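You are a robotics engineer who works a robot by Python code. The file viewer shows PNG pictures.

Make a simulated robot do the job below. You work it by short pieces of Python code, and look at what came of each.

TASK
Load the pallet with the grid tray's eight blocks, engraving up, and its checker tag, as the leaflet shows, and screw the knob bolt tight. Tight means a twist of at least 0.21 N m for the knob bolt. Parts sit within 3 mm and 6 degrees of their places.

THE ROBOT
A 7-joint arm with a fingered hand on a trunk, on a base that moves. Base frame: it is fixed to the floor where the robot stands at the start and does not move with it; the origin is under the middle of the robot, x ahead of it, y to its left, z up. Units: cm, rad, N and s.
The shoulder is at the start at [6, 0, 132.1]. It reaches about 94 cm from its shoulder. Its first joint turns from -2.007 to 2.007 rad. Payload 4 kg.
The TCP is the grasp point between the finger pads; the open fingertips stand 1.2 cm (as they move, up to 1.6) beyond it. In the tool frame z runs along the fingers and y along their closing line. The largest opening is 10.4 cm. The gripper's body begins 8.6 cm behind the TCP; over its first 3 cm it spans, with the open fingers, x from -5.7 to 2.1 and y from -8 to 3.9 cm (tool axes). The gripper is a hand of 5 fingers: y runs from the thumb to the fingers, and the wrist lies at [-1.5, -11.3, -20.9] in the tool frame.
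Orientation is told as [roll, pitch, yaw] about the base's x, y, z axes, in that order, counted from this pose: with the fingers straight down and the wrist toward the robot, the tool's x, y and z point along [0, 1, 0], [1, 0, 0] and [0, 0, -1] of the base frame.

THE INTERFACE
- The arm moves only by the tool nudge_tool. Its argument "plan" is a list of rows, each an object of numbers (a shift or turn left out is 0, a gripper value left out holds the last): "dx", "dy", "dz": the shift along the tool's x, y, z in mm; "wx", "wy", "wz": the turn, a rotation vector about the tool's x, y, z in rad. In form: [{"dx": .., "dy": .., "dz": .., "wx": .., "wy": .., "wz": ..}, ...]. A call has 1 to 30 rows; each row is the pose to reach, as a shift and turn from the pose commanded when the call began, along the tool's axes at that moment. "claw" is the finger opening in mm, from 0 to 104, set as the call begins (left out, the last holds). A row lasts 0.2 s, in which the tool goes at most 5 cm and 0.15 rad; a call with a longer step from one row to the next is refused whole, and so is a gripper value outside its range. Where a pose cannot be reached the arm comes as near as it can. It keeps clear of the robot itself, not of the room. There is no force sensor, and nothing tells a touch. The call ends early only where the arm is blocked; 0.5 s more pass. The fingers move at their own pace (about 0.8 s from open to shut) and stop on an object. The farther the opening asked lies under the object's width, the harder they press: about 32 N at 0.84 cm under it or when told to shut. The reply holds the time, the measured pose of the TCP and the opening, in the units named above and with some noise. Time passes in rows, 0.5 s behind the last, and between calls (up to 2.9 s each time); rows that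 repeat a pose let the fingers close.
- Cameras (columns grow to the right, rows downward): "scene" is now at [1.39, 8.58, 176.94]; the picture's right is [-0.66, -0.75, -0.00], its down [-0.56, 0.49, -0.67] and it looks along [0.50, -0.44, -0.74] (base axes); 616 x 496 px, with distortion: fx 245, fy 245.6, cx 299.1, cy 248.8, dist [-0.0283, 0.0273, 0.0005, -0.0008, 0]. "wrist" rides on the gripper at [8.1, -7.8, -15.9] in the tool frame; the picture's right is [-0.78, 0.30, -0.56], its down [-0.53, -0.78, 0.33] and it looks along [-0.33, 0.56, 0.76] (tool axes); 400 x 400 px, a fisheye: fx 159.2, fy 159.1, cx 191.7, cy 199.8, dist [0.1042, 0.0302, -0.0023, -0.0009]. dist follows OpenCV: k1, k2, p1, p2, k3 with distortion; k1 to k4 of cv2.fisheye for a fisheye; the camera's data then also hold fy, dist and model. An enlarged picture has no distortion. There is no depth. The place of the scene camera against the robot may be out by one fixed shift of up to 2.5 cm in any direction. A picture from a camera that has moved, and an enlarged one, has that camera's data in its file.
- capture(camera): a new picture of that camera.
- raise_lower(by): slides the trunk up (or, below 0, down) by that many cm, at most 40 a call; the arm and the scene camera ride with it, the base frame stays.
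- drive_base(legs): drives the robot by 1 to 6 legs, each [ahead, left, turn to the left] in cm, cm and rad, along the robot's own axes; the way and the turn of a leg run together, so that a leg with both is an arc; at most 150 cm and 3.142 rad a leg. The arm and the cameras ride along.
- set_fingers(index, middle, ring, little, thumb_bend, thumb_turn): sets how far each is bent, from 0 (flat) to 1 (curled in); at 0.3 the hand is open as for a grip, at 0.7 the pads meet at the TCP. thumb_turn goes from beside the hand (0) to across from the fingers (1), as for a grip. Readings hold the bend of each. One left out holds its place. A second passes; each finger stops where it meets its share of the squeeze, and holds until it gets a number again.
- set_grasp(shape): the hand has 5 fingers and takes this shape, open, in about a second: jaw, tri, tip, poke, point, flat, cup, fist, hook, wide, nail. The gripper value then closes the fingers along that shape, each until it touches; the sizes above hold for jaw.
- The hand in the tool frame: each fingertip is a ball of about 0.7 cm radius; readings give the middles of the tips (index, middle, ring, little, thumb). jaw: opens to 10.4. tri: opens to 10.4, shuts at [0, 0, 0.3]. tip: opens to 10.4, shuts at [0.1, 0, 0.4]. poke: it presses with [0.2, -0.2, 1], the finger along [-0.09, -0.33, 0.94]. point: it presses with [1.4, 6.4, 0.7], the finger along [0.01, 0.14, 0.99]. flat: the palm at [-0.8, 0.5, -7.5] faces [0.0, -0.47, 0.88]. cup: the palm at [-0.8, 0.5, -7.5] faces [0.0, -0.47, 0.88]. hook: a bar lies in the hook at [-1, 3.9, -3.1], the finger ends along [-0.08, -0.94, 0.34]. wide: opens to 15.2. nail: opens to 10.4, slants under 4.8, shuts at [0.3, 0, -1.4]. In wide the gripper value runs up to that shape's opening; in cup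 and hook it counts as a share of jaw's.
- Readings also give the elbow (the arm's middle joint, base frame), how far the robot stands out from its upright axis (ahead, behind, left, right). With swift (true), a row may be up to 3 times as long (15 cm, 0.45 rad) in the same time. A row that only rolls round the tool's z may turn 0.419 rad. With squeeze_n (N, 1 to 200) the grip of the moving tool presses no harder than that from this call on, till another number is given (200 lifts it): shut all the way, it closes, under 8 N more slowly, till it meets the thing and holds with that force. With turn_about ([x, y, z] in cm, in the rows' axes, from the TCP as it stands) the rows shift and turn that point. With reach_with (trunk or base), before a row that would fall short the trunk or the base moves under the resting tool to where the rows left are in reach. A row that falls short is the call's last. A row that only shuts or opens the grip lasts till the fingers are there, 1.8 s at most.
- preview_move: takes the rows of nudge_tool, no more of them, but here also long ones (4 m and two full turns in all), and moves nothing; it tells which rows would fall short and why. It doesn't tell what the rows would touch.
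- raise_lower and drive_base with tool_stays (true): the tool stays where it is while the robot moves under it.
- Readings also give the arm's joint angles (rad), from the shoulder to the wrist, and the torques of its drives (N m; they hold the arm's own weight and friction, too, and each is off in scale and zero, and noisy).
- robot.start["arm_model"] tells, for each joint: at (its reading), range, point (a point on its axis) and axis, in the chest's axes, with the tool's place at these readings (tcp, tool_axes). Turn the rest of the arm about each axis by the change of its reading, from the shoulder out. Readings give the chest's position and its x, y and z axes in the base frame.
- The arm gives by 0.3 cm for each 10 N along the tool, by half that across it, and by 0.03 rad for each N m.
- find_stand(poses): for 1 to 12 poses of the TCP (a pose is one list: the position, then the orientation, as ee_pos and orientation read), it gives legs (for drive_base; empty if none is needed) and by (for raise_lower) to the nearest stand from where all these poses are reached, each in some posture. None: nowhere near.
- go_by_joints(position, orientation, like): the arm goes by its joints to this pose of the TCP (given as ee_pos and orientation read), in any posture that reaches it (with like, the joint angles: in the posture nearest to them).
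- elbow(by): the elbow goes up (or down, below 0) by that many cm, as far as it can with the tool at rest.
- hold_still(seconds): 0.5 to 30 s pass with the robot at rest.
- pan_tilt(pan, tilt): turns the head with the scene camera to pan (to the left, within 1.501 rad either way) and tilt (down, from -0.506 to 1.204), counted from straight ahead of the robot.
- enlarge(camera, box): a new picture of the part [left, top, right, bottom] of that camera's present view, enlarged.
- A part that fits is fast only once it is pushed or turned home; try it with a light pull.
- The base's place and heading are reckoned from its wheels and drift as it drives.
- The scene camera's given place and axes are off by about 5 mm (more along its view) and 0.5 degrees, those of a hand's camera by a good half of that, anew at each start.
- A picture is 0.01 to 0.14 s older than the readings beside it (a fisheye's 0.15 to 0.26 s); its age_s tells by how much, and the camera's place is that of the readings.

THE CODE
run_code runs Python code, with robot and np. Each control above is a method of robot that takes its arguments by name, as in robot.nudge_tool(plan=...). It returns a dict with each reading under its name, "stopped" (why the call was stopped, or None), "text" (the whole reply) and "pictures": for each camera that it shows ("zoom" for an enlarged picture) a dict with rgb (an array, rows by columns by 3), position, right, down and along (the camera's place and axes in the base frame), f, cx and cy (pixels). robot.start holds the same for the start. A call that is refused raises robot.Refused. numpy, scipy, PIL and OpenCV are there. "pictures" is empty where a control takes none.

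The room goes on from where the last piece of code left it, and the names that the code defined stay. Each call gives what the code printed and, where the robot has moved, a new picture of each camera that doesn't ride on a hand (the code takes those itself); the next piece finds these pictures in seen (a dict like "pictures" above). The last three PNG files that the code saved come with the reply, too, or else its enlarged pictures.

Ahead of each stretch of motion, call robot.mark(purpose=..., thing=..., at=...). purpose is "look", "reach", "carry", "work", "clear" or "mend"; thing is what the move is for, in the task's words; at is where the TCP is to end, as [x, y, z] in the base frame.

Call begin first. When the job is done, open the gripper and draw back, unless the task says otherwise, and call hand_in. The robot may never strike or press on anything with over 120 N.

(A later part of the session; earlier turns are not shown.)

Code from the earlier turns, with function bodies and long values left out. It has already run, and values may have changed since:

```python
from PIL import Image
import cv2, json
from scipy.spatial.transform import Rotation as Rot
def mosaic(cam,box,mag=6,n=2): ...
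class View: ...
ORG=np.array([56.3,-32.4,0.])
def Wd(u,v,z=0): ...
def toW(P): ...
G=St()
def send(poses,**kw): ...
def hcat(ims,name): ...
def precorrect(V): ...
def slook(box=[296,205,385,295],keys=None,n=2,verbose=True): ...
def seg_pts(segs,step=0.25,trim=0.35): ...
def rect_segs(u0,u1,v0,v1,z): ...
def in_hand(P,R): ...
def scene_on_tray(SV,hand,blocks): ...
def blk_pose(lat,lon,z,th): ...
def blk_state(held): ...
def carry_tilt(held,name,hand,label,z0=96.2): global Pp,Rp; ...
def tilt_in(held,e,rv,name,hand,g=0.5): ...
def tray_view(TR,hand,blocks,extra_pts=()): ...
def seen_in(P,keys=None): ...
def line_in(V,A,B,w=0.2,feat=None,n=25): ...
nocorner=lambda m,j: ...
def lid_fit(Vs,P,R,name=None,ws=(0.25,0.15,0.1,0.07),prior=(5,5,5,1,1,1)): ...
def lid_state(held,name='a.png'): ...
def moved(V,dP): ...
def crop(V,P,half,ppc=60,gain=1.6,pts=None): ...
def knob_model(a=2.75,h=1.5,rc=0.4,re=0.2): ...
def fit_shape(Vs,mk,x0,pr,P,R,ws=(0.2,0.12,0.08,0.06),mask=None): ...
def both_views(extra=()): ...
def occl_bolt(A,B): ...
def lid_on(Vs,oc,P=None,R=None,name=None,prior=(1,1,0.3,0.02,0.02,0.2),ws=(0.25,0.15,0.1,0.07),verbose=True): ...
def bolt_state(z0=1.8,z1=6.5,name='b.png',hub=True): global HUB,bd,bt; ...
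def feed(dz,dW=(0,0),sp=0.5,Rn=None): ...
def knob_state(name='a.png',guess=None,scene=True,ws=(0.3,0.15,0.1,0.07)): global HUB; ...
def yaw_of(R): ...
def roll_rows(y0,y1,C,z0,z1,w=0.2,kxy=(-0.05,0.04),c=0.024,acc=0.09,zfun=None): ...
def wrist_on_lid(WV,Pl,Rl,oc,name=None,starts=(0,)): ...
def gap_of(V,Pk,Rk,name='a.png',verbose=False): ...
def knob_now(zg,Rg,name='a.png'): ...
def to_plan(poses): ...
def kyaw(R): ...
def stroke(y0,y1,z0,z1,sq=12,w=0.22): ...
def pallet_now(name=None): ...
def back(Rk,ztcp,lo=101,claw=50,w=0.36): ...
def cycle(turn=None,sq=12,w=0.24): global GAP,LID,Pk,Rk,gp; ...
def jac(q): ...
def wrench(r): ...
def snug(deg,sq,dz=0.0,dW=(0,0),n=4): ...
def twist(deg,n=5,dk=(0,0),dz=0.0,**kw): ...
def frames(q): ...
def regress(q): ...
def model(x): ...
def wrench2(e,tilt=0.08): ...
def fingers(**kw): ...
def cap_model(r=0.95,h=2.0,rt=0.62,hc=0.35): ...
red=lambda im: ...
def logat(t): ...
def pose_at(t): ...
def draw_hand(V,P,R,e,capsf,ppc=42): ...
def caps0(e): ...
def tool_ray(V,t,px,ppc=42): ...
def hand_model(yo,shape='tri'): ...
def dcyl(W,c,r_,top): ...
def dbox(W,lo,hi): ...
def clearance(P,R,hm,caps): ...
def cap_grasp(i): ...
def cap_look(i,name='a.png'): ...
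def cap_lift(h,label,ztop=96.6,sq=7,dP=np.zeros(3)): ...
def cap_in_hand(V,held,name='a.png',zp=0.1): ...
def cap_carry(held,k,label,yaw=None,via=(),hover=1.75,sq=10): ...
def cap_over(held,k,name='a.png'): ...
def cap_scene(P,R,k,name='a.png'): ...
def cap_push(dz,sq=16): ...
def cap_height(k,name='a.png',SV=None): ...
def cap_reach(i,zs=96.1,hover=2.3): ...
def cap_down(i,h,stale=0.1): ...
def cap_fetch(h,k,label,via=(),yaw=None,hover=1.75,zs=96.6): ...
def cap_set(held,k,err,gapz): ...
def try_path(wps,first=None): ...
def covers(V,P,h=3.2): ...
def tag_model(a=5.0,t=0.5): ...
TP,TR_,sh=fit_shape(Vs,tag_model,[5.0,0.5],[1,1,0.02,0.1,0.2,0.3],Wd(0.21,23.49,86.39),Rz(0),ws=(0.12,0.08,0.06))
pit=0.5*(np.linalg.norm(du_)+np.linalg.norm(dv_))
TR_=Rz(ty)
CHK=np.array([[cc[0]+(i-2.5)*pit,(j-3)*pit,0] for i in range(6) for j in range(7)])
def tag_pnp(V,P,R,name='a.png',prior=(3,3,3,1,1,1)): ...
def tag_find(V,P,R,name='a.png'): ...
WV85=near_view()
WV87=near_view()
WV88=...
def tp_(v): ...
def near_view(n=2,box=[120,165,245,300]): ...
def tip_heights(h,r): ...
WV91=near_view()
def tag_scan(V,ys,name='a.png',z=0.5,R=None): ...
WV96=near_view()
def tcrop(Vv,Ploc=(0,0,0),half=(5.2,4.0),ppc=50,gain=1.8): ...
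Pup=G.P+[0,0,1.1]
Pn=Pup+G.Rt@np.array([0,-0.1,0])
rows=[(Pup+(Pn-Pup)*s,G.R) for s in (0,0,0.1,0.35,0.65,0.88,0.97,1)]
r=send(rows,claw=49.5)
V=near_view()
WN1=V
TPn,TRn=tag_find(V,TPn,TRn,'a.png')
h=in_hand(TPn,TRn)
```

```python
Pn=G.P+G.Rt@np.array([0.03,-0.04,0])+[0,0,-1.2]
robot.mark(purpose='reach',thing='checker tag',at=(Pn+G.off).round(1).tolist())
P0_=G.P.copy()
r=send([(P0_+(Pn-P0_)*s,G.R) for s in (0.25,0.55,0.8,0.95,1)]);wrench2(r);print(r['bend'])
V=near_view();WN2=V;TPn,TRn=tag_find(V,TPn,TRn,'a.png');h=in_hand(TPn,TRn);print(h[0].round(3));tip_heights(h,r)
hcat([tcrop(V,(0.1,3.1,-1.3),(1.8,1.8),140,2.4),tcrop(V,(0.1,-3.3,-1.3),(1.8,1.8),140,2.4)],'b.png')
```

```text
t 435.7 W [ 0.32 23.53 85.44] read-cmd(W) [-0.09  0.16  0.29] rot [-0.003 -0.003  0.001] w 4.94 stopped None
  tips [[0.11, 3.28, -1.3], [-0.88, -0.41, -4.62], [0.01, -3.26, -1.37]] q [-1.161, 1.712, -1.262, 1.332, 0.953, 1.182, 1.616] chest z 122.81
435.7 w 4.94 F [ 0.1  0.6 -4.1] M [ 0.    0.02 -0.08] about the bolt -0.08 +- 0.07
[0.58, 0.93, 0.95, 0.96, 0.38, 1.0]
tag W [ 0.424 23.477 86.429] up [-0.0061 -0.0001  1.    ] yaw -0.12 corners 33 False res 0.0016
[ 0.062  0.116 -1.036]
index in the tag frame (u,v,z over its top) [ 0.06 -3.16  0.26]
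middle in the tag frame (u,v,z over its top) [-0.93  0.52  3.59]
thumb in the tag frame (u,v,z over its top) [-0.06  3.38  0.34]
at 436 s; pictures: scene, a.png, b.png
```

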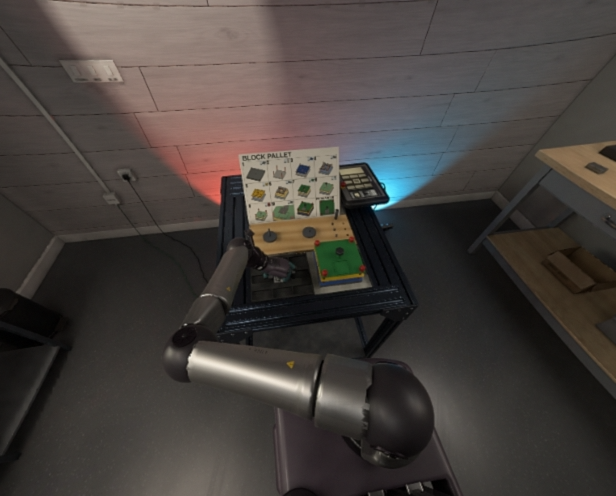

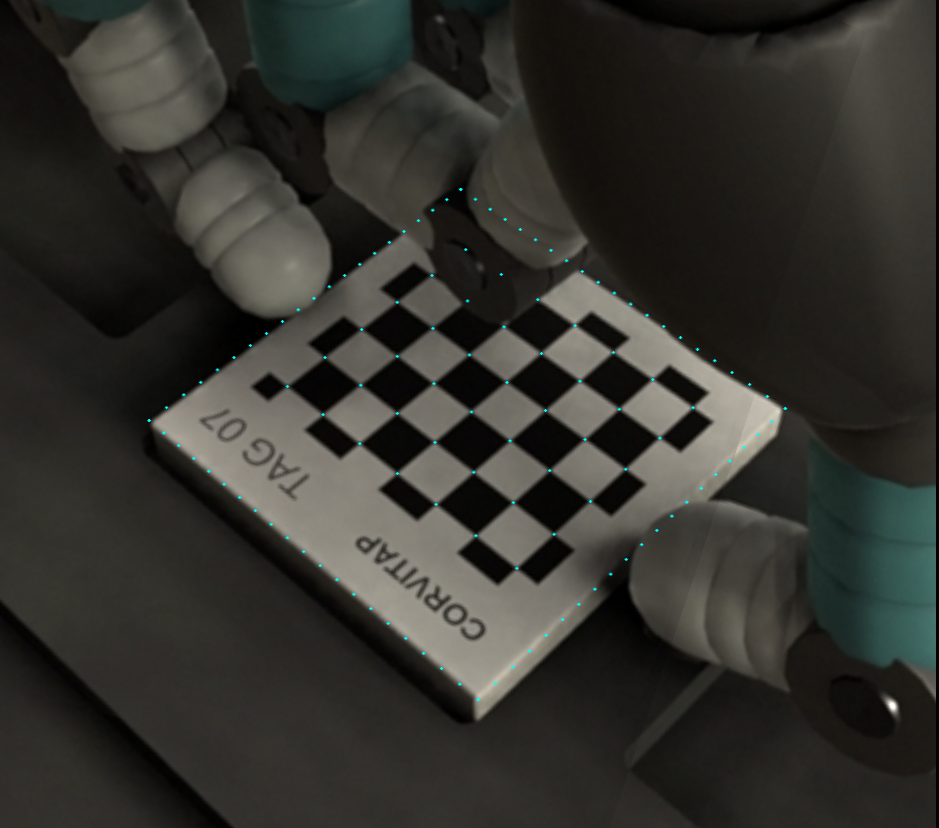

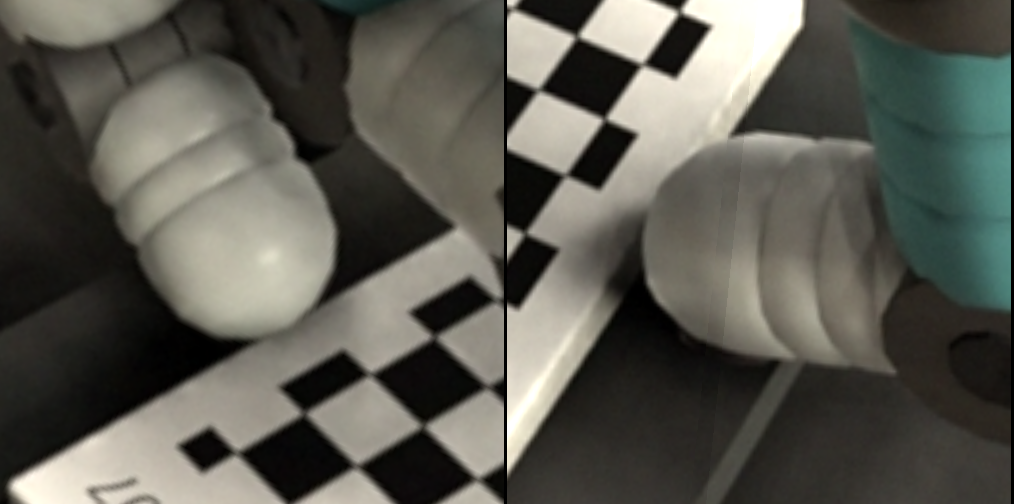

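```python
Pn=G.P+G.Rt@np.array([0.0,0.05,0])+[0,0,-0.12]
r=send([(Pn,G.R)]*4,claw=0,squeeze_n=5);wrench2(r);print(r['bend'])
V=near_view();WN3=V;TPn,TRn=tag_find(V,TPn,TRn,'a.png');h=in_hand(TPn,TRn);print(h[0].round(3));tip_heights(h,r)
hcat([tcrop(V,(0.1,3.1,-1.3),(1.8,1.8),140,2.4),tcrop(V,(0.1,-3.3,-1.3),(1.8,1.8),140,2.4)],'b.png')
```

```text
t 437.1 W [ 0.39 23.57 85.4 ] read-cmd(W) [-0.02  0.25  0.37] rot [-0.    -0.001  0.001] w 4.47 stopped None
  tips [[0.02, 2.96, -1.48], [-0.89, -0.46, -5.46], [0.09, -3.0, -1.51]] q [-1.159, 1.714, -1.26, 1.33, 0.953, 1.182, 1.618] chest z 122.81
437.1 w 4.47 F [ 0.4  2.  -2.8] M [ 0.02  0.   -0.02] about the bolt -0.01 +- 0.07
[0.61, 0.98, 1.0, 1.0, 0.41, 1.0]
tag W [ 0.316 23.505 86.621] up [-0.0032  0.0015  1.    ] yaw -0.06 corners 33 False res 0.0015
[ 0.086  0.055 -1.209]
index in the tag frame (u,v,z over its top) [-0.06 -2.91  0.26]
middle in the tag frame (u,v,z over its top) [-0.96  0.5   4.26]
thumb in the tag frame (u,v,z over its top) [0.   3.05 0.31]
at 437 s; pictures: scene, a.png, b.png
```

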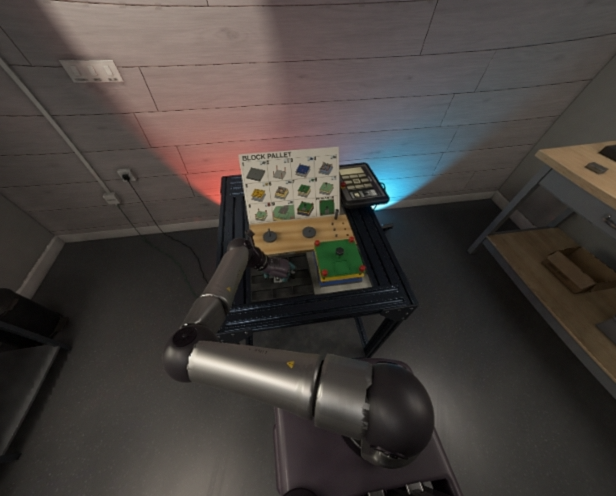

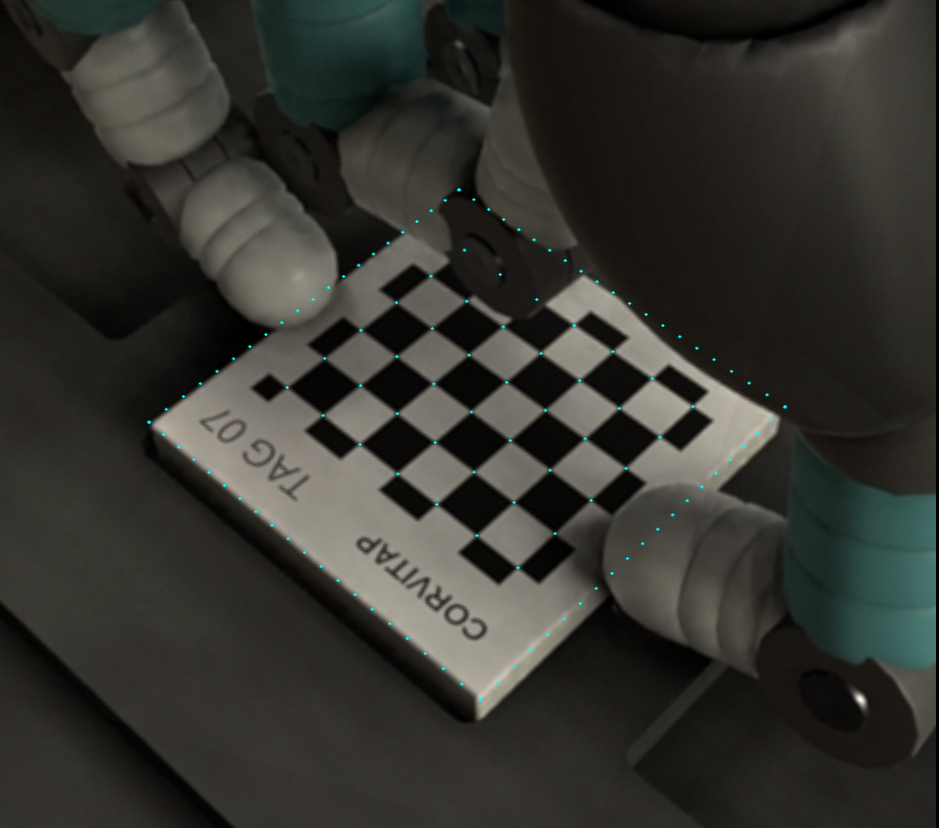

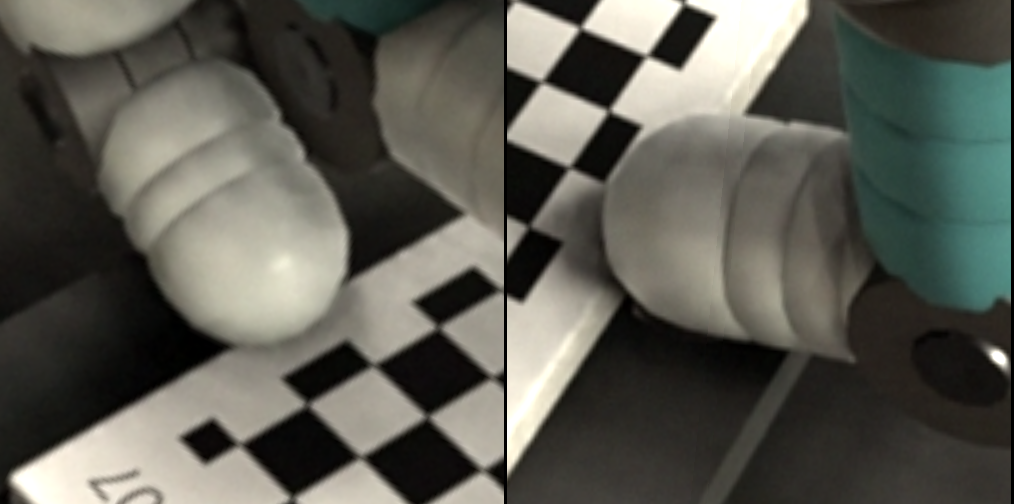

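```python
P0_=G.P.copy();Pn=P0_+[0,0,1.5]
robot.mark(purpose='carry',thing='checker tag',at=(Pn+[0,0,0.1]).round(1).tolist())
r=send([(P0_+[0,0,s],G.R) for s in (0.25,0.75,1.3,1.5)]);wrench2(r);print(r['bend'])
V=near_view();WN4=V
TPn,TRn=tag_find(V,G.Pt+G.Rt@h[0],G.Rt@h[1],'a.png');h=in_hand(TPn,TRn);print(h[0].round(3));tip_heights(h,r)
hcat([tcrop(V,(0.1,3.1,-1.3),(1.8,1.8),140,2.4),tcrop(V,(0.1,-3.3,-1.3),(1.8,1.8),140,2.4)],'b.png')
```

```text
t 438.4 W [ 0.39 23.44 86.63] read-cmd(W) [-0.03  0.12  0.1 ] rot [-0.    -0.001  0.001] w 4.37 stopped None
  tips [[0.13, 2.86, -1.4], [-0.92, -0.33, -5.64], [0.11, -2.98, -1.44]] q [-1.164, 1.689, -1.269, 1.349, 0.939, 1.187, 1.602] chest z 122.8
438.4 w 4.37 F [-0.6  1.1  1.7] M [ 0.01 -0.01  0.01] about the bolt 0.19 +- 0.07
[0.62, 1.0, 1.0, 1.0, 0.4, 1.0]
tag W [ 1.105 24.247 88.369] up [-0.0574 -0.0289  0.9979] yaw -2.30 corners 31 False res 0.0229
[ 0.651 -0.69  -1.657]
index in the tag frame (u,v,z over its top) [-0.39 -3.57 -0.13]
middle in the tag frame (u,v,z over its top) [-1.34 -0.3   4.07]
thumb in the tag frame (u,v,z over its top) [-0.64  2.26 -0.25]
at 438 s; pictures: scene, a.png, b.png
```

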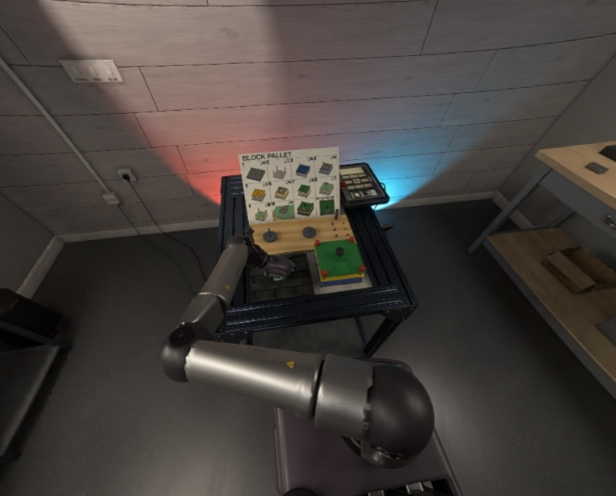

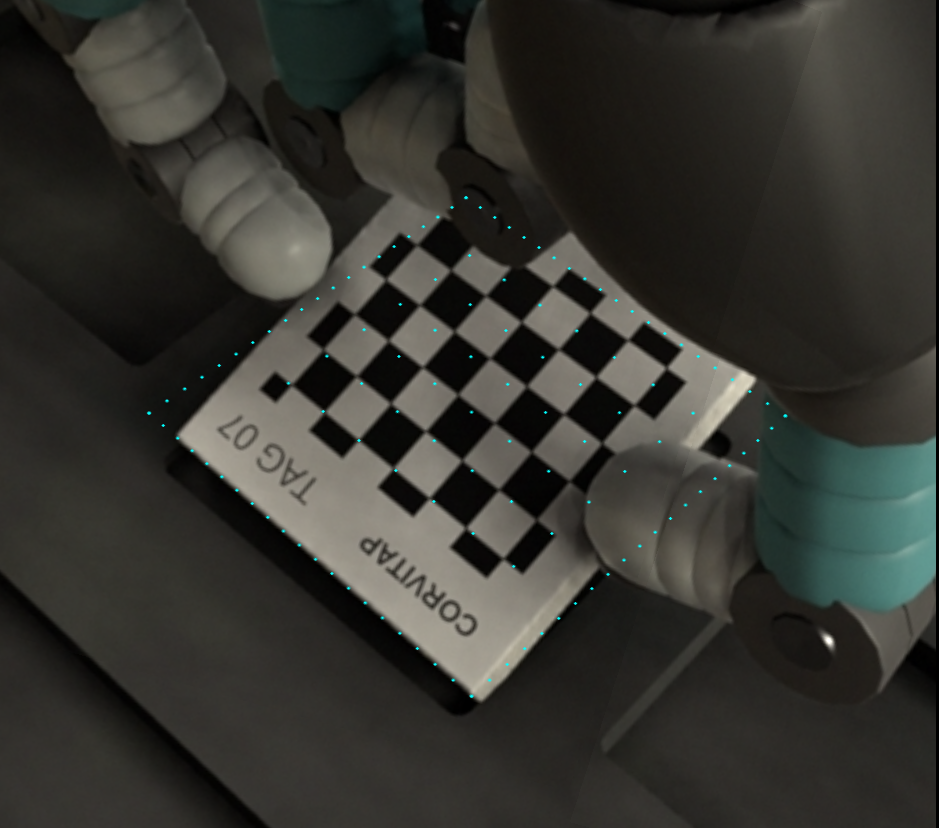

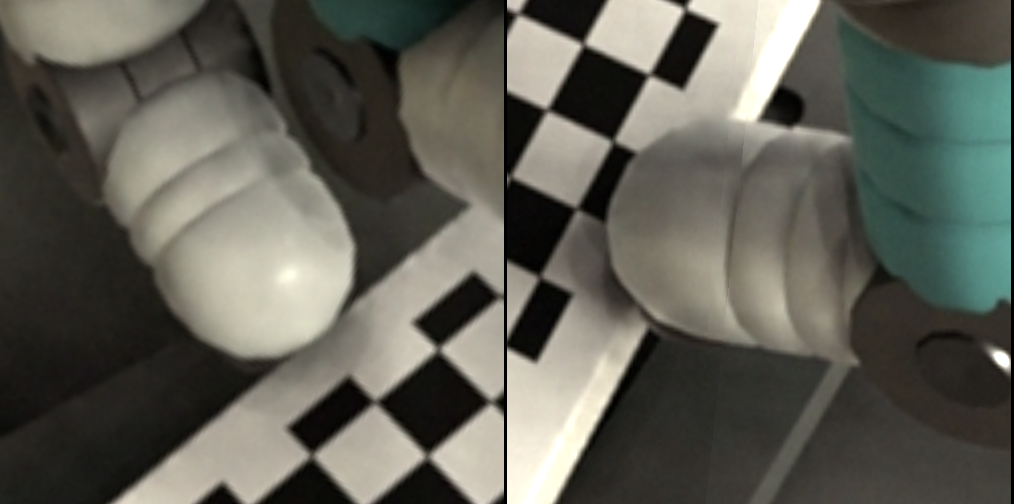

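```python
def tag_search(V,c0=(0.08,0.05,-1.05),angs=np.radians(np.arange(-40,41,4)),name='a.png',R0=np.diag([1.,-1,-1])):
    X=(CHK+[pit/2,pit/2,0])[[i*7+j for i in range(5) for j in range(6)]];sgn=np.array([(-1)**(i+j) for i in range(5) for j in range(6)])
    Ein=seg_pts(rect_segs(-2.3,2.3,-2.3,2.3,0),step=0.3,trim=0)[0];Eout=seg_pts(rect_segs(-2.75,2.75,-2.75,2.75,0),step=0.3,trim=0)[0];res=[]
    for a in angs:
        R=G.Rt@Rot.from_rotvec([0,a,0]).as_matrix()@R0
        for dx in (-0.2,0,0.2):
          for dz in (-0.2,0,0.2,0.4):
            P=G.Pt+G.Rt@(np.array(c0)+[dx,0,dz])
            s=abs((V.sample(X@R.T+P)[0].mean(1)*sgn).mean())+0.5*(V.sample(Ein@R.T+P)[0].mean()-V.sample(Eout@R.T+P)[0].mean())
            res.append((s,a,dx,dz,P,R))
    res.sort(key=lambda t:-t[0]);print([np.round(t[:4],2) for t in res[:3]])
    P,R=tag_pnp(V,res[0][4],res[0][5],None);return tag_pnp(V,P,R,name)
TPn,TRn=tag_search(V);h=in_hand(TPn,TRn);print(h[0].round(3),Rot.from_matrix(h[1]@np.diag([1.,-1,-1])).as_rotvec().round(3));tip_heights(h,r)
```

```text
[array([63.22, -0.21,  0.  ,  0.4 ]), array([61.45, -0.28,  0.  ,  0.4 ]), array([59.67, -0.14,  0.  ,  0.4 ])]
tag W [ 0.576 23.562 87.526] up [0.3292 0.0282 0.9438] yaw -1.37 corners 32 False res 0.0013
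tag W [ 0.577 23.563 87.528] up [0.3294 0.0279 0.9438] yaw -1.38 corners 32 False res 0.0013
[ 0.122 -0.005 -0.817] [-0.032 -0.337  0.018]
index in the tag frame (u,v,z over its top) [-0.12 -2.88  0.47]
middle in the tag frame (u,v,z over its top) [-2.58  0.15  4.21]
thumb in the tag frame (u,v,z over its top) [-0.28  2.95  0.67]
at 438 s; pictures: a.png
```

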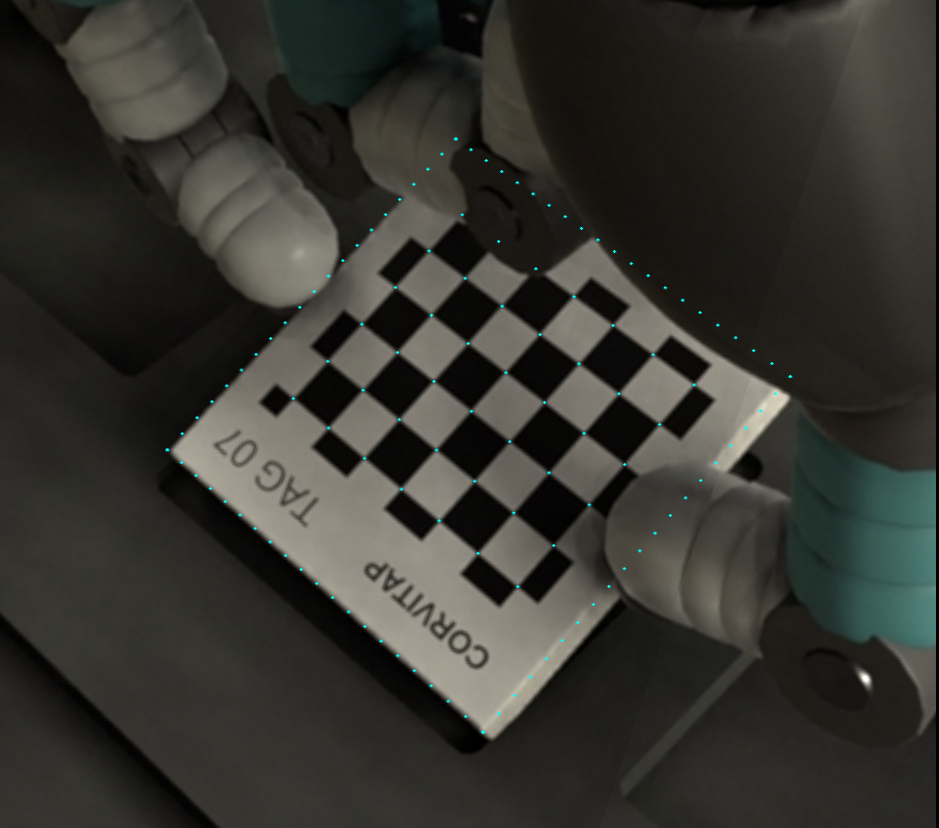

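```python
V6=View('wrist',mosaic('wrist',[130,190,235,280],6,4));precorrect(V6)
T2,R2=tag_pnp(V6,TPn,TRn,None);print(in_hand(T2,R2)[0].round(3))
# side face towards the thumb, unrolled: x along the tag, depth below its top
xs=np.arange(-2.9,2.9,1/150);ds=np.arange(-0.5,1.5,1/150);X,D=np.meshgrid(xs,ds)
im,_=V6.sample(T2+np.stack([X,np.full_like(X,2.5),-D],-1)@R2.T);im=np.clip(im*2,0,255).astype(np.uint8).copy()
for d in (0,0.5,1.0): im[int((d+0.5)*150),::6]=(255,0,0)
Vp=WN1;Tp,Rp=tag_pnp(WN1,Wd(0.382,23.464,86.41),TR_,None)
im2,_=Vp.sample(Tp+np.stack([X,np.full_like(X,2.5),-D],-1)@Rp.T);im2=np.clip(im2*2,0,255).astype(np.uint8).copy()
for d in (0,0.5,1.0): im2[int((d+0.5)*150),::6]=(255,0,0)
im3,_=Vp.sample(Tp+np.stack([np.full_like(X,2.5),X,-D],-1)@Rp.T);im3=np.clip(im3*3,0,255).astype(np.uint8).copy()
for d in (0,0.5,1.0): im3[int((d+0.5)*150),::6]=(255,0,0)
Image.fromarray(np.vstack([im,im2,im3])).save('a.png')
hcat([tcrop(V6,(0.1,2.7,-1.0),(1.3,1.3),220,2.6),tcrop(V6,(0.1,-2.7,-1.0),(1.3,1.3),220,2.6)],'b.png')
SV=slook(box=[255,240,310,295],keys=None,verbose=False) if False else View('scene',mosaic('scene',[250,240,320,295],6,4));precorrect(SV)
hcat([crop(SV,Wd(0.2,23.5,87),(9,8),ppc=40,gain=2.5)],'c.png')
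```

```text
tag W [ 0.572 23.547 87.51 ] up [0.3294 0.028  0.9438] yaw -1.37 corners 32 False res 0.0016
[ 0.117  0.011 -0.799]
tag W [ 0.38  23.463 86.407] up [-0.0028  0.0015  1.    ] yaw -0.24 corners 42 True res 0.0012
at 438 s; pictures: a.png, b.png, c.png
```

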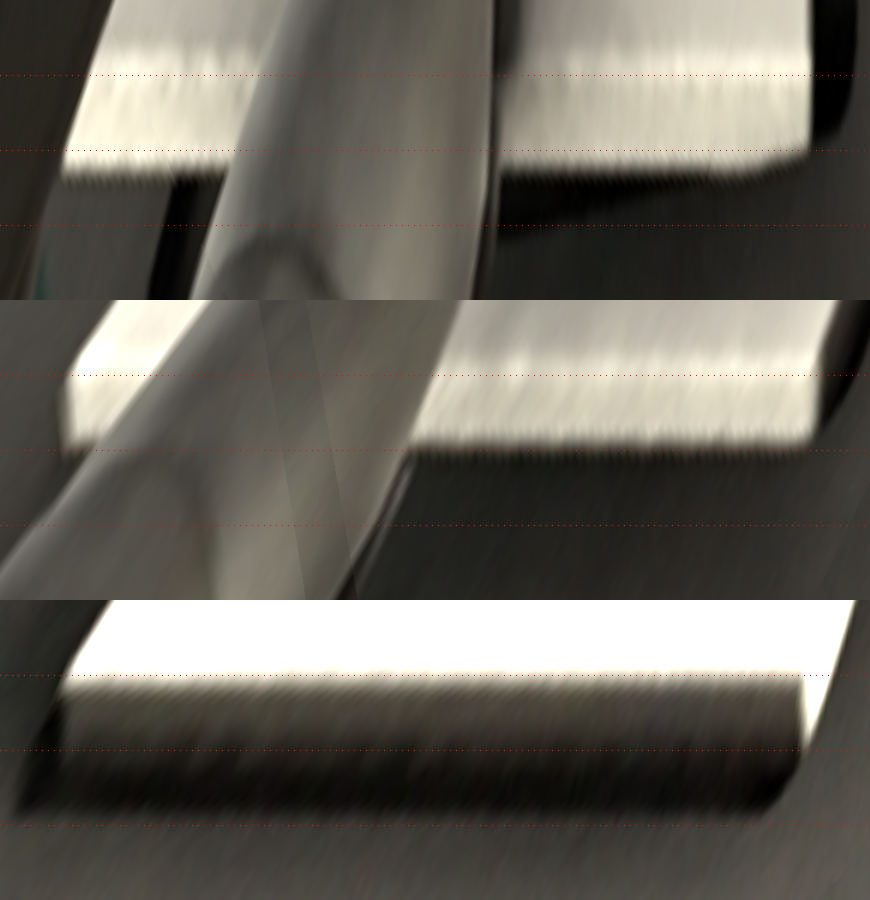

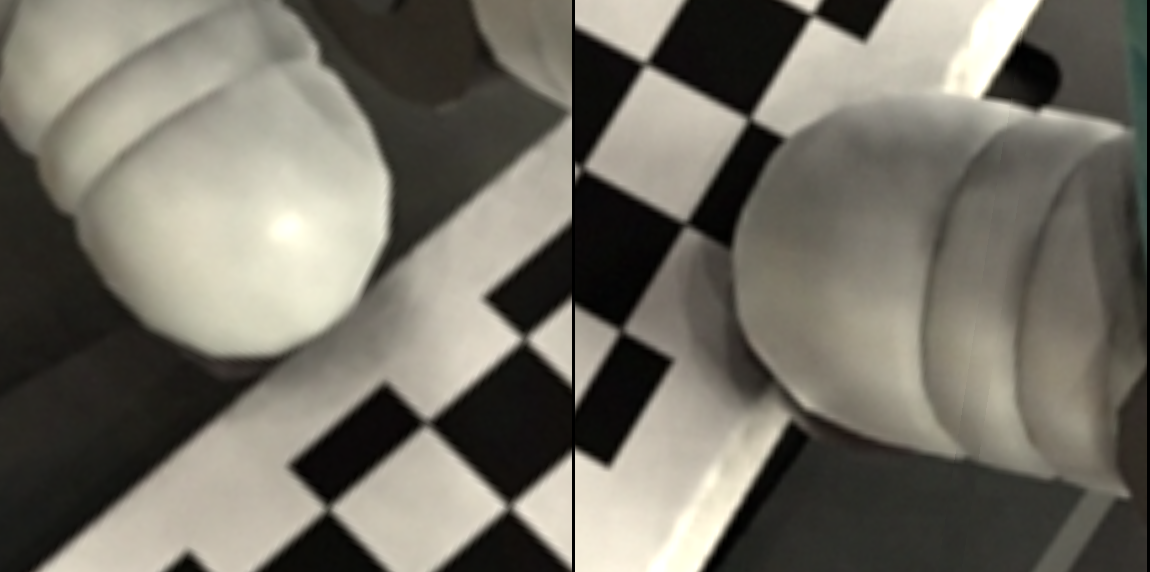

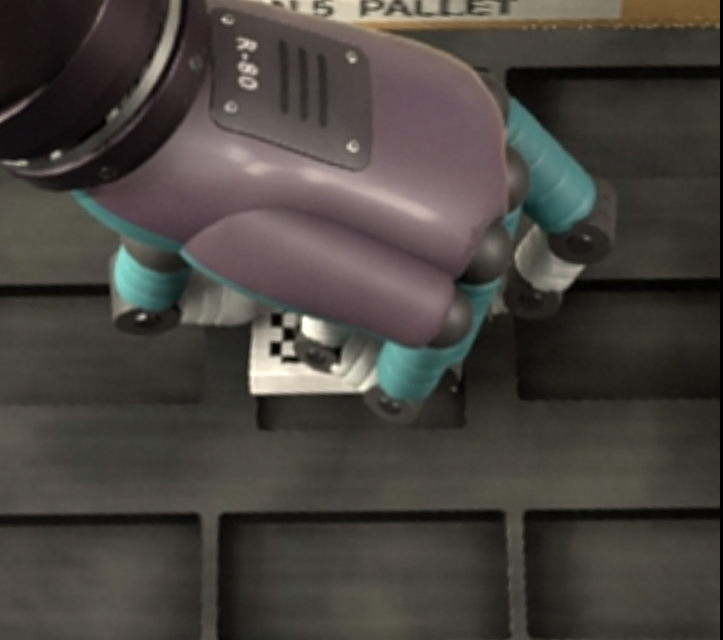

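```python
SV=slook(box=[255,225,385,300],verbose=True)
us=np.arange(-10,6,1/50);vs=np.arange(32,15,-1/50);U,Vv=np.meshgrid(us[::-1],vs,indexing='ij')
Pw=ORG+U[...,None]*(Wd(1,0,0)-ORG)+Vv[...,None]*(Wd(0,1,0)-ORG)+np.array([0,0,86.03])-[0,0,ORG[2]]
im,_=SV.sample(Pw);im=np.clip(im*2.5,0,255).astype(np.uint8).copy()
for u in range(-9,6): 
    y=int((us[-1]-u)*50);im[y,::8]=(255,255,0);cv2.putText(im,str(u),(2,y),0,0.45,(0,255,255),1)
for v in range(16,32,2):
    x=int((32-v)*50);im[::12,x]=(255,255,0);cv2.putText(im,str(v),(x,12),0,0.45,(0,255,255),1)
Image.fromarray(im).save('a.png');print(ORG,toW(TP))
```

```text
scene reg [ 0.0017  0.0043 -0.0005  0.0001 -0.0001  0.    ] {'h1': 0.002, 'h2': 0.004, 'h3': 0.003}
[ 56.3 -32.4   0. ] [ 0.22659368 23.48707628 86.37907141]
at 438 s; pictures: a.png
```

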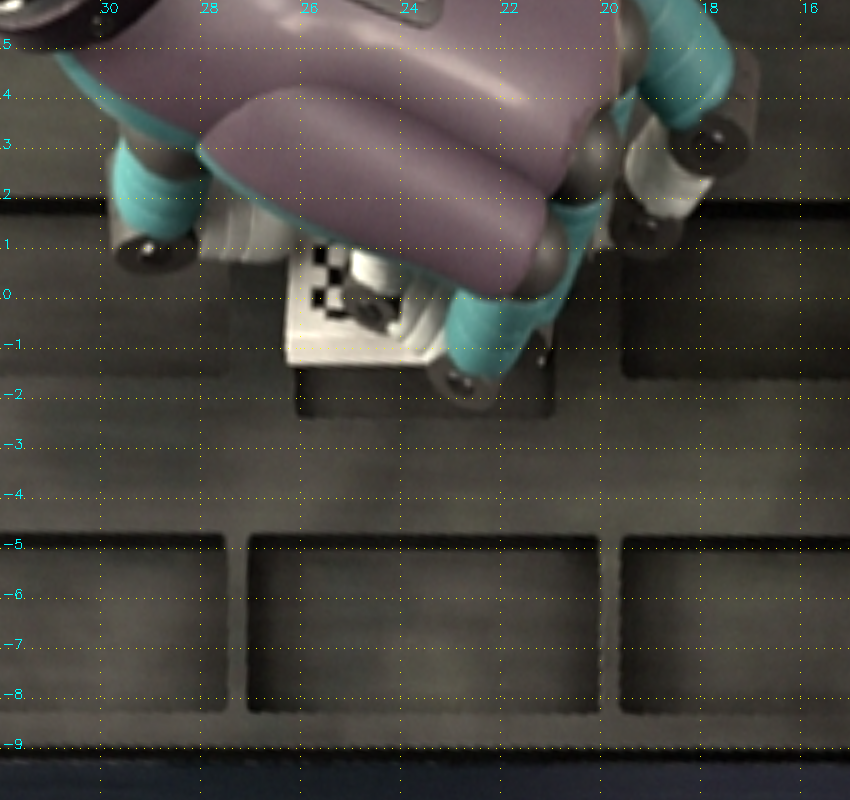

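```python
U_=Wd(1,0,0)-ORG;V_=Wd(0,1,0)-ORG
P0_=G.P.copy();pth=[(0.1,0.06,0),(0.4,0.09,0.02),(0.9,0.09,0.04),(1.5,0.09,0.05),(2.1,0.09,0.05),(2.7,0.09,0.03),(3.2,0.09,0),(3.55,0.09,-0.1),(3.75,0.09,-0.25),(3.82,0.09,-0.42),(3.83,0.09,-0.5)]
rows=[(P0_-U_*a-V_*b+[0,0,c],G.R) for a,b,c in pth]
print(robot.preview_move(plan=to_plan(rows))['text'][:200])
robot.mark(purpose='carry',thing='checker tag',at=(rows[-1][0]+[0,0,0.15]).round(1).tolist())
r=send(rows);wrench2(r)
V=near_view();WN5=V
TPn,TRn=tag_search(V,c0=(0.1,0,-0.95));h=in_hand(TPn,TRn);print(h[0].round(3),Rot.from_matrix(h[1]@np.diag([1.,-1,-1])).as_rotvec().round(3));tip_heights(h,r)
```

```text
every row is in reach
fingertips at the last pose, as now bent (base frame): [[58.0, -11.7, 87.6], [57.8, -8.4, 92.0], [56.3, -7.8, 92.7], [55.3, -7.4, 93.3], [59.4, -6.0, 87.7]]
t 441.0 W [-3.5  23.33 86.24] read-cmd(W) [-0.08  0.09  0.21] rot [-0.    -0.001  0.001] w 4.34 stopped None
  tips [[0.13, 2.86, -1.4], [-0.92, -0.33, -5.64], [0.11, -2.98, -1.44]] q [-1.265, 1.67, -1.236, 1.492, 0.958, 1.145, 1.58] chest z 122.44
441.0 w 4.34 F [ 0.   0.3 -0.2] M [ 0.01  0.   -0.  ] about the bolt -0.00 +- 0.07
[array([67.91, -0.21,  0.  ,  0.4 ]), array([66.7 , -0.14,  0.  ,  0.2 ]), array([66.51, -0.28,  0.  ,  0.4 ])]
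tag W [-3.497 23.407 87.169] up [0.243  0.0245 0.9697] yaw -1.08 corners 42 True res 0.0014
tag W [-3.496 23.408 87.17 ] up [0.2429 0.0242 0.9697] yaw -1.09 corners 42 True res 0.0015
[ 0.128 -0.023 -0.86 ] [-0.028 -0.245  0.016]
index in the tag frame (u,v,z over its top) [-0.07 -2.9   0.45]
middle in the tag frame (u,v,z over its top) [-2.18  0.15  4.39]
thumb in the tag frame (u,v,z over its top) [-0.22  2.94  0.63]
at 441 s; pictures: scene, a.png
```

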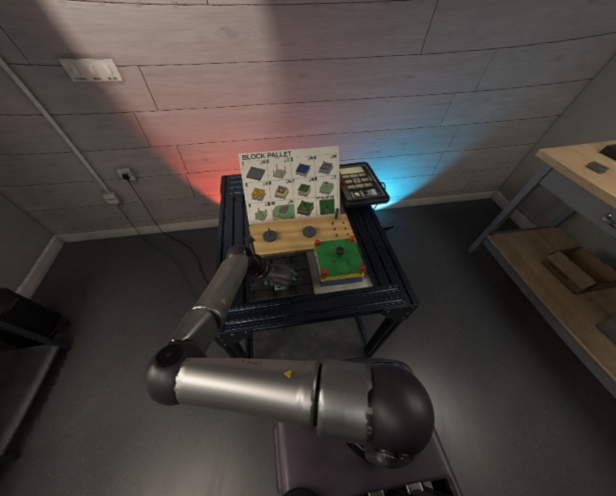

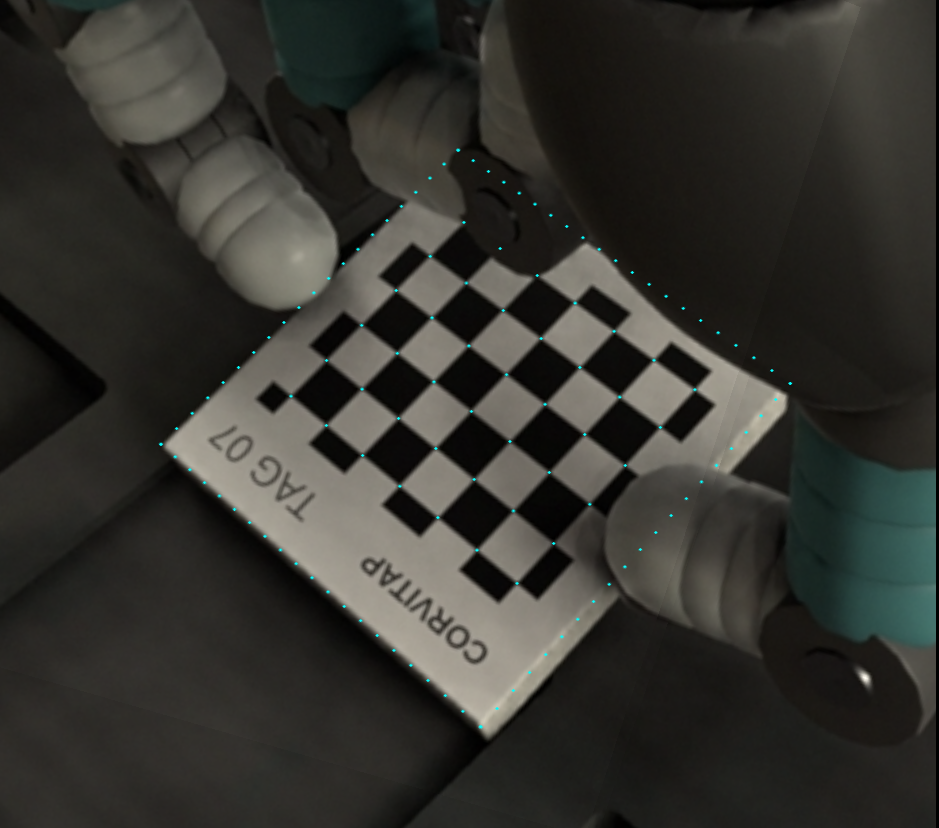

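```python
P0_=G.P.copy()
r=send([(P0_+[0,0,-0.22],G.R),(P0_+[0,0,-0.34],G.R)])
P0_=G.P.copy();Pn=P0_+[0,0,2.9]
robot.mark(purpose='clear',thing='checker tag',at=(Pn+[0,0,0.1]).round(1).tolist())
r=send([(P0_+[0,0,s],G.R) for s in (0,0.1,0.8,1.9,2.7,2.9)],claw=49,squeeze_n=200)
robot.mark(purpose='reach',thing='checker tag',at=(Pn+[0,0,0.1]).round(1).tolist())
r=robot.set_grasp(shape='tri');G.last=r;print(r['width'],r['fingertips'])
V=near_view();WN6=V
TPn,TRn=tag_search(V,c0=(0.0,0,1.8),angs=np.radians([-8,-4,0,4,8]));h=in_hand(TPn,TRn);print(h[0].round(3),Rot.from_matrix(h[1]@np.diag([1.,-1,-1])).as_rotvec().round(3));tip_heights(h,r)
```

```text
t 441.8 W [-3.37 23.32 85.97] read-cmd(W) [0.05 0.09 0.28] rot [-0.    -0.001  0.001] w 4.26 stopped None
  tips [[0.09, 2.89, -1.27], [-0.92, -0.33, -5.64], [0.2, -2.87, -1.38]] q [-1.264, 1.676, -1.23, 1.487, 0.96, 1.141, 1.585] chest z 122.44
t 443.8 W [-3.39 23.34 88.87] read-cmd(W) [0.03 0.11 0.28] rot [-0.    -0.001  0.001] w 4.92 stopped None
  tips [[0.12, 3.14, -1.21], [-0.9, -0.41, -4.84], [0.03, -3.19, -1.29]] q [-1.274, 1.625, -1.269, 1.52, 0.932, 1.171, 1.552] chest z 122.35
9.92 [[0.7, 5.65, 0.31], [-0.86, 5.32, 0.36], [-2.45, -0.72, -5.53], [-3.6, -0.84, -6.16], [0.1, -5.83, 0.21]]
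[array([97.48, -0.07,  0.  ,  0.4 ]), array([97.45,  0.  ,  0.  ,  0.4 ]), array([96.39,  0.07,  0.  ,  0.4 ])]
tag W [-3.288 23.422 86.686] up [-0.0041  0.0027  1.    ] yaw -1.87 corners 42 True res 0.0010
tag W [-3.288 23.421 86.685] up [-0.0039  0.0027  1.    ] yaw -1.88 corners 42 True res 0.0009
[0.055 0.013 2.08 ] [-0.003  0.004  0.033]
index in the tag frame (u,v,z over its top) [ 0.84 -5.62  1.75]
middle in the tag frame (u,v,z over its top) [-0.73 -5.34  1.71]
thumb in the tag frame (u,v,z over its top) [-0.14  5.84  1.89]
at 445 s; pictures: scene, a.png
```

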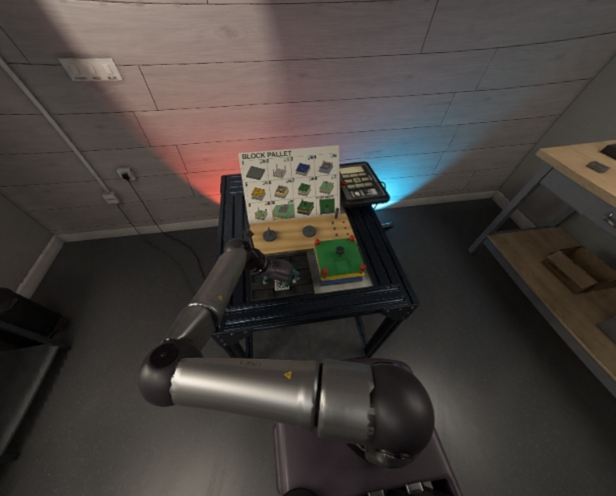

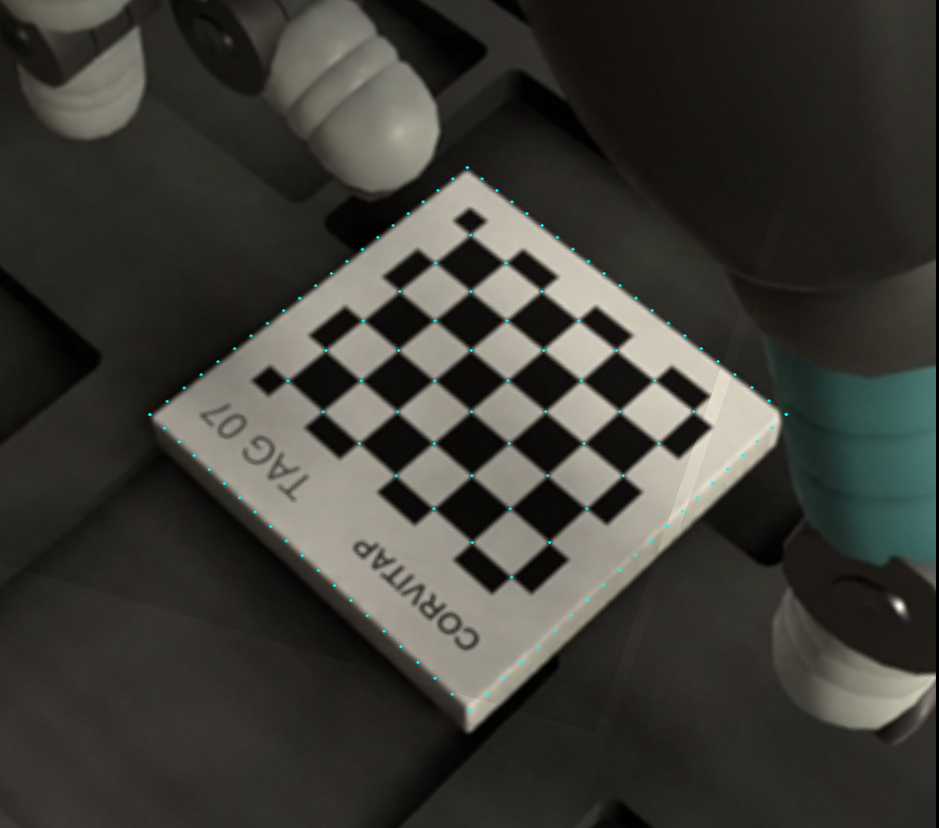

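```python
P0_=G.P.copy();R0_=G.R.copy();Pn=P0_+G.Rt@np.array([0.06,0.07,0])+[0,0,-1.85]
robot.mark(purpose='reach',thing='checker tag',at=(Pn+[0,0,0.2]).round(1).tolist())
a_=np.radians(-1.8);Rzz=lambda a:Rot.from_rotvec([0,0,a]).as_matrix()
r=send([(P0_+(Pn-P0_)*s,Rzz(a_*min(1,s*1.3))@R0_) for s in (0.12,0.4,0.7,0.9,0.98,1)],claw=58);wrench2(r)
V=near_view();WN7=V
TPn,TRn=tag_find(V,TPn,TRn);h=in_hand(TPn,TRn);print(h[0].round(3),Rot.from_matrix(h[1]@np.diag([1.,-1,-1])).as_rotvec().round(3));tip_heights(h,r)
```

```text
t 446.4 W [-3.35 23.41 87.2 ] read-cmd(W) [0.01 0.24 0.46] rot [-0.002  0.    -0.   ] w 5.66 stopped None
  tips [[0.94, 3.63, 0.39], [-0.97, 3.64, 0.34], [0.04, -3.58, 0.34]] q [-1.255, 1.651, -1.248, 1.484, 0.937, 1.178, 1.6] chest z 122.36
446.4 w 5.66 F [-0.   1.1 -4.7] M [-0.04  0.01 -0.1 ] about the bolt -0.09 +- 0.07
tag W [-3.403 23.425 86.75 ] up [-0.0032  0.001   1.    ] yaw -1.92 corners 42 True res 0.0012
[-0.006 -0.013  0.433] [-0.001  0.003  0.002]
index in the tag frame (u,v,z over its top) [ 0.95 -3.64  0.04]
middle in the tag frame (u,v,z over its top) [-0.96 -3.65  0.09]
thumb in the tag frame (u,v,z over its top) [0.04 3.57 0.1 ]
at 446 s; pictures: scene, a.png
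```

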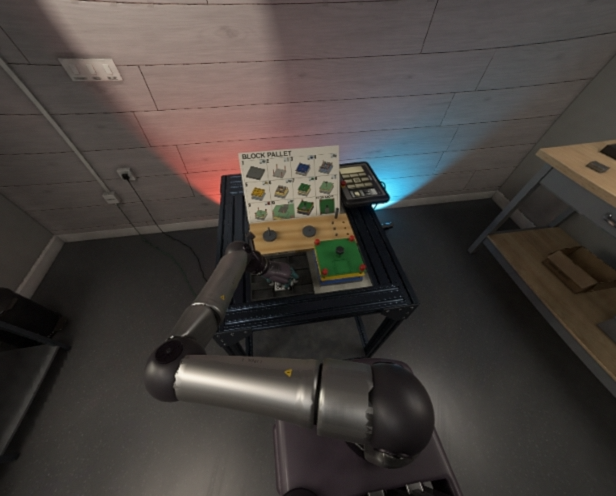

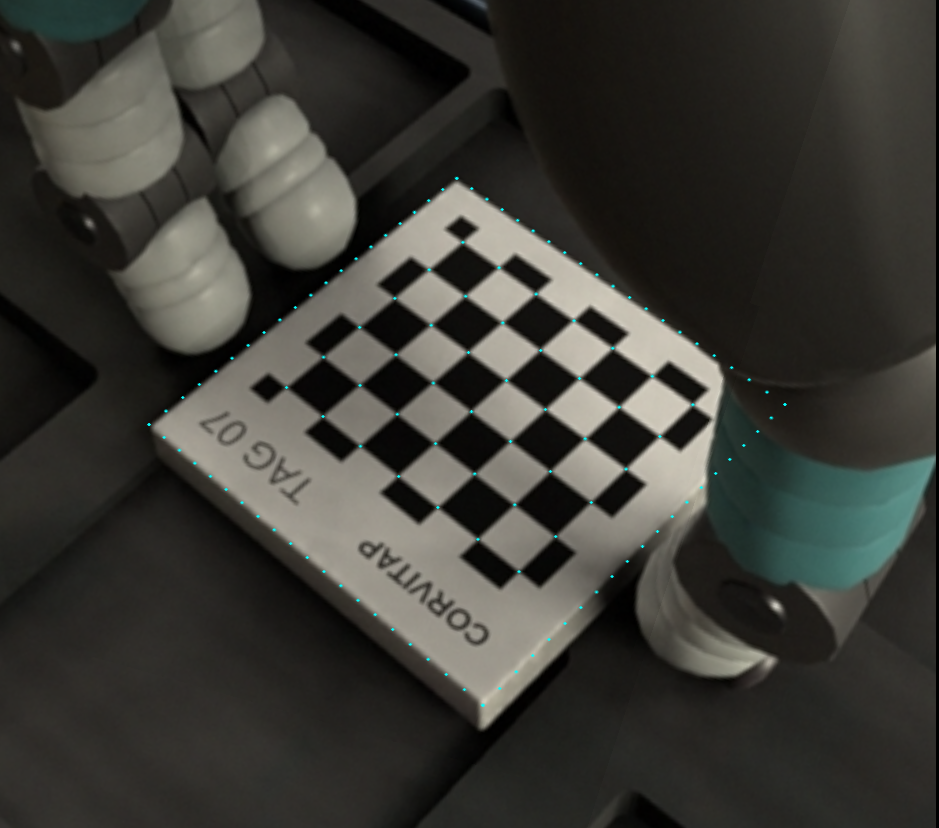

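```python
Pn=G.P+[0,0,0.07]
r=send([(Pn,G.R)]*4,claw=44,squeeze_n=6);wrench2(r);print(r['bend'])
V=near_view();WN8=V
TPn,TRn=tag_find(V,TPn,TRn);h=in_hand(TPn,TRn);print(h[0].round(3),Rot.from_matrix(h[1]@np.diag([1.,-1,-1])).as_rotvec().round(3));tip_heights(h,r)
```

```text
t 447.9 W [-3.3  23.4  87.22] read-cmd(W) [0.06 0.24 0.41] rot [-0.002  0.    -0.   ] w 4.52 stopped None
  tips [[0.87, 2.87, 0.39], [-0.86, 2.89, 0.41], [0.01, -3.25, 0.35]] q [-1.253, 1.649, -1.248, 1.485, 0.937, 1.176, 1.599] chest z 122.35
447.9 w 4.52 F [-1.2 -0.2 -4. ] M [-0.03  0.01 -0.05] about the bolt 0.21 +- 0.07
[0.53, 0.53, 0.99, 1.0, 0.52, 1.0]
tag W [-3.379 23.576 86.769] up [-0.0028  0.002   1.    ] yaw -1.94 corners 42 True res 0.0013
[-0.03  -0.162  0.427] [-0.002  0.003  0.003]
index in the tag frame (u,v,z over its top) [ 0.91 -3.03  0.03]
middle in the tag frame (u,v,z over its top) [-0.82 -3.05  0.01]
thumb in the tag frame (u,v,z over its top) [0.03 3.09 0.08]
at 448 s; pictures: scene, a.png
```

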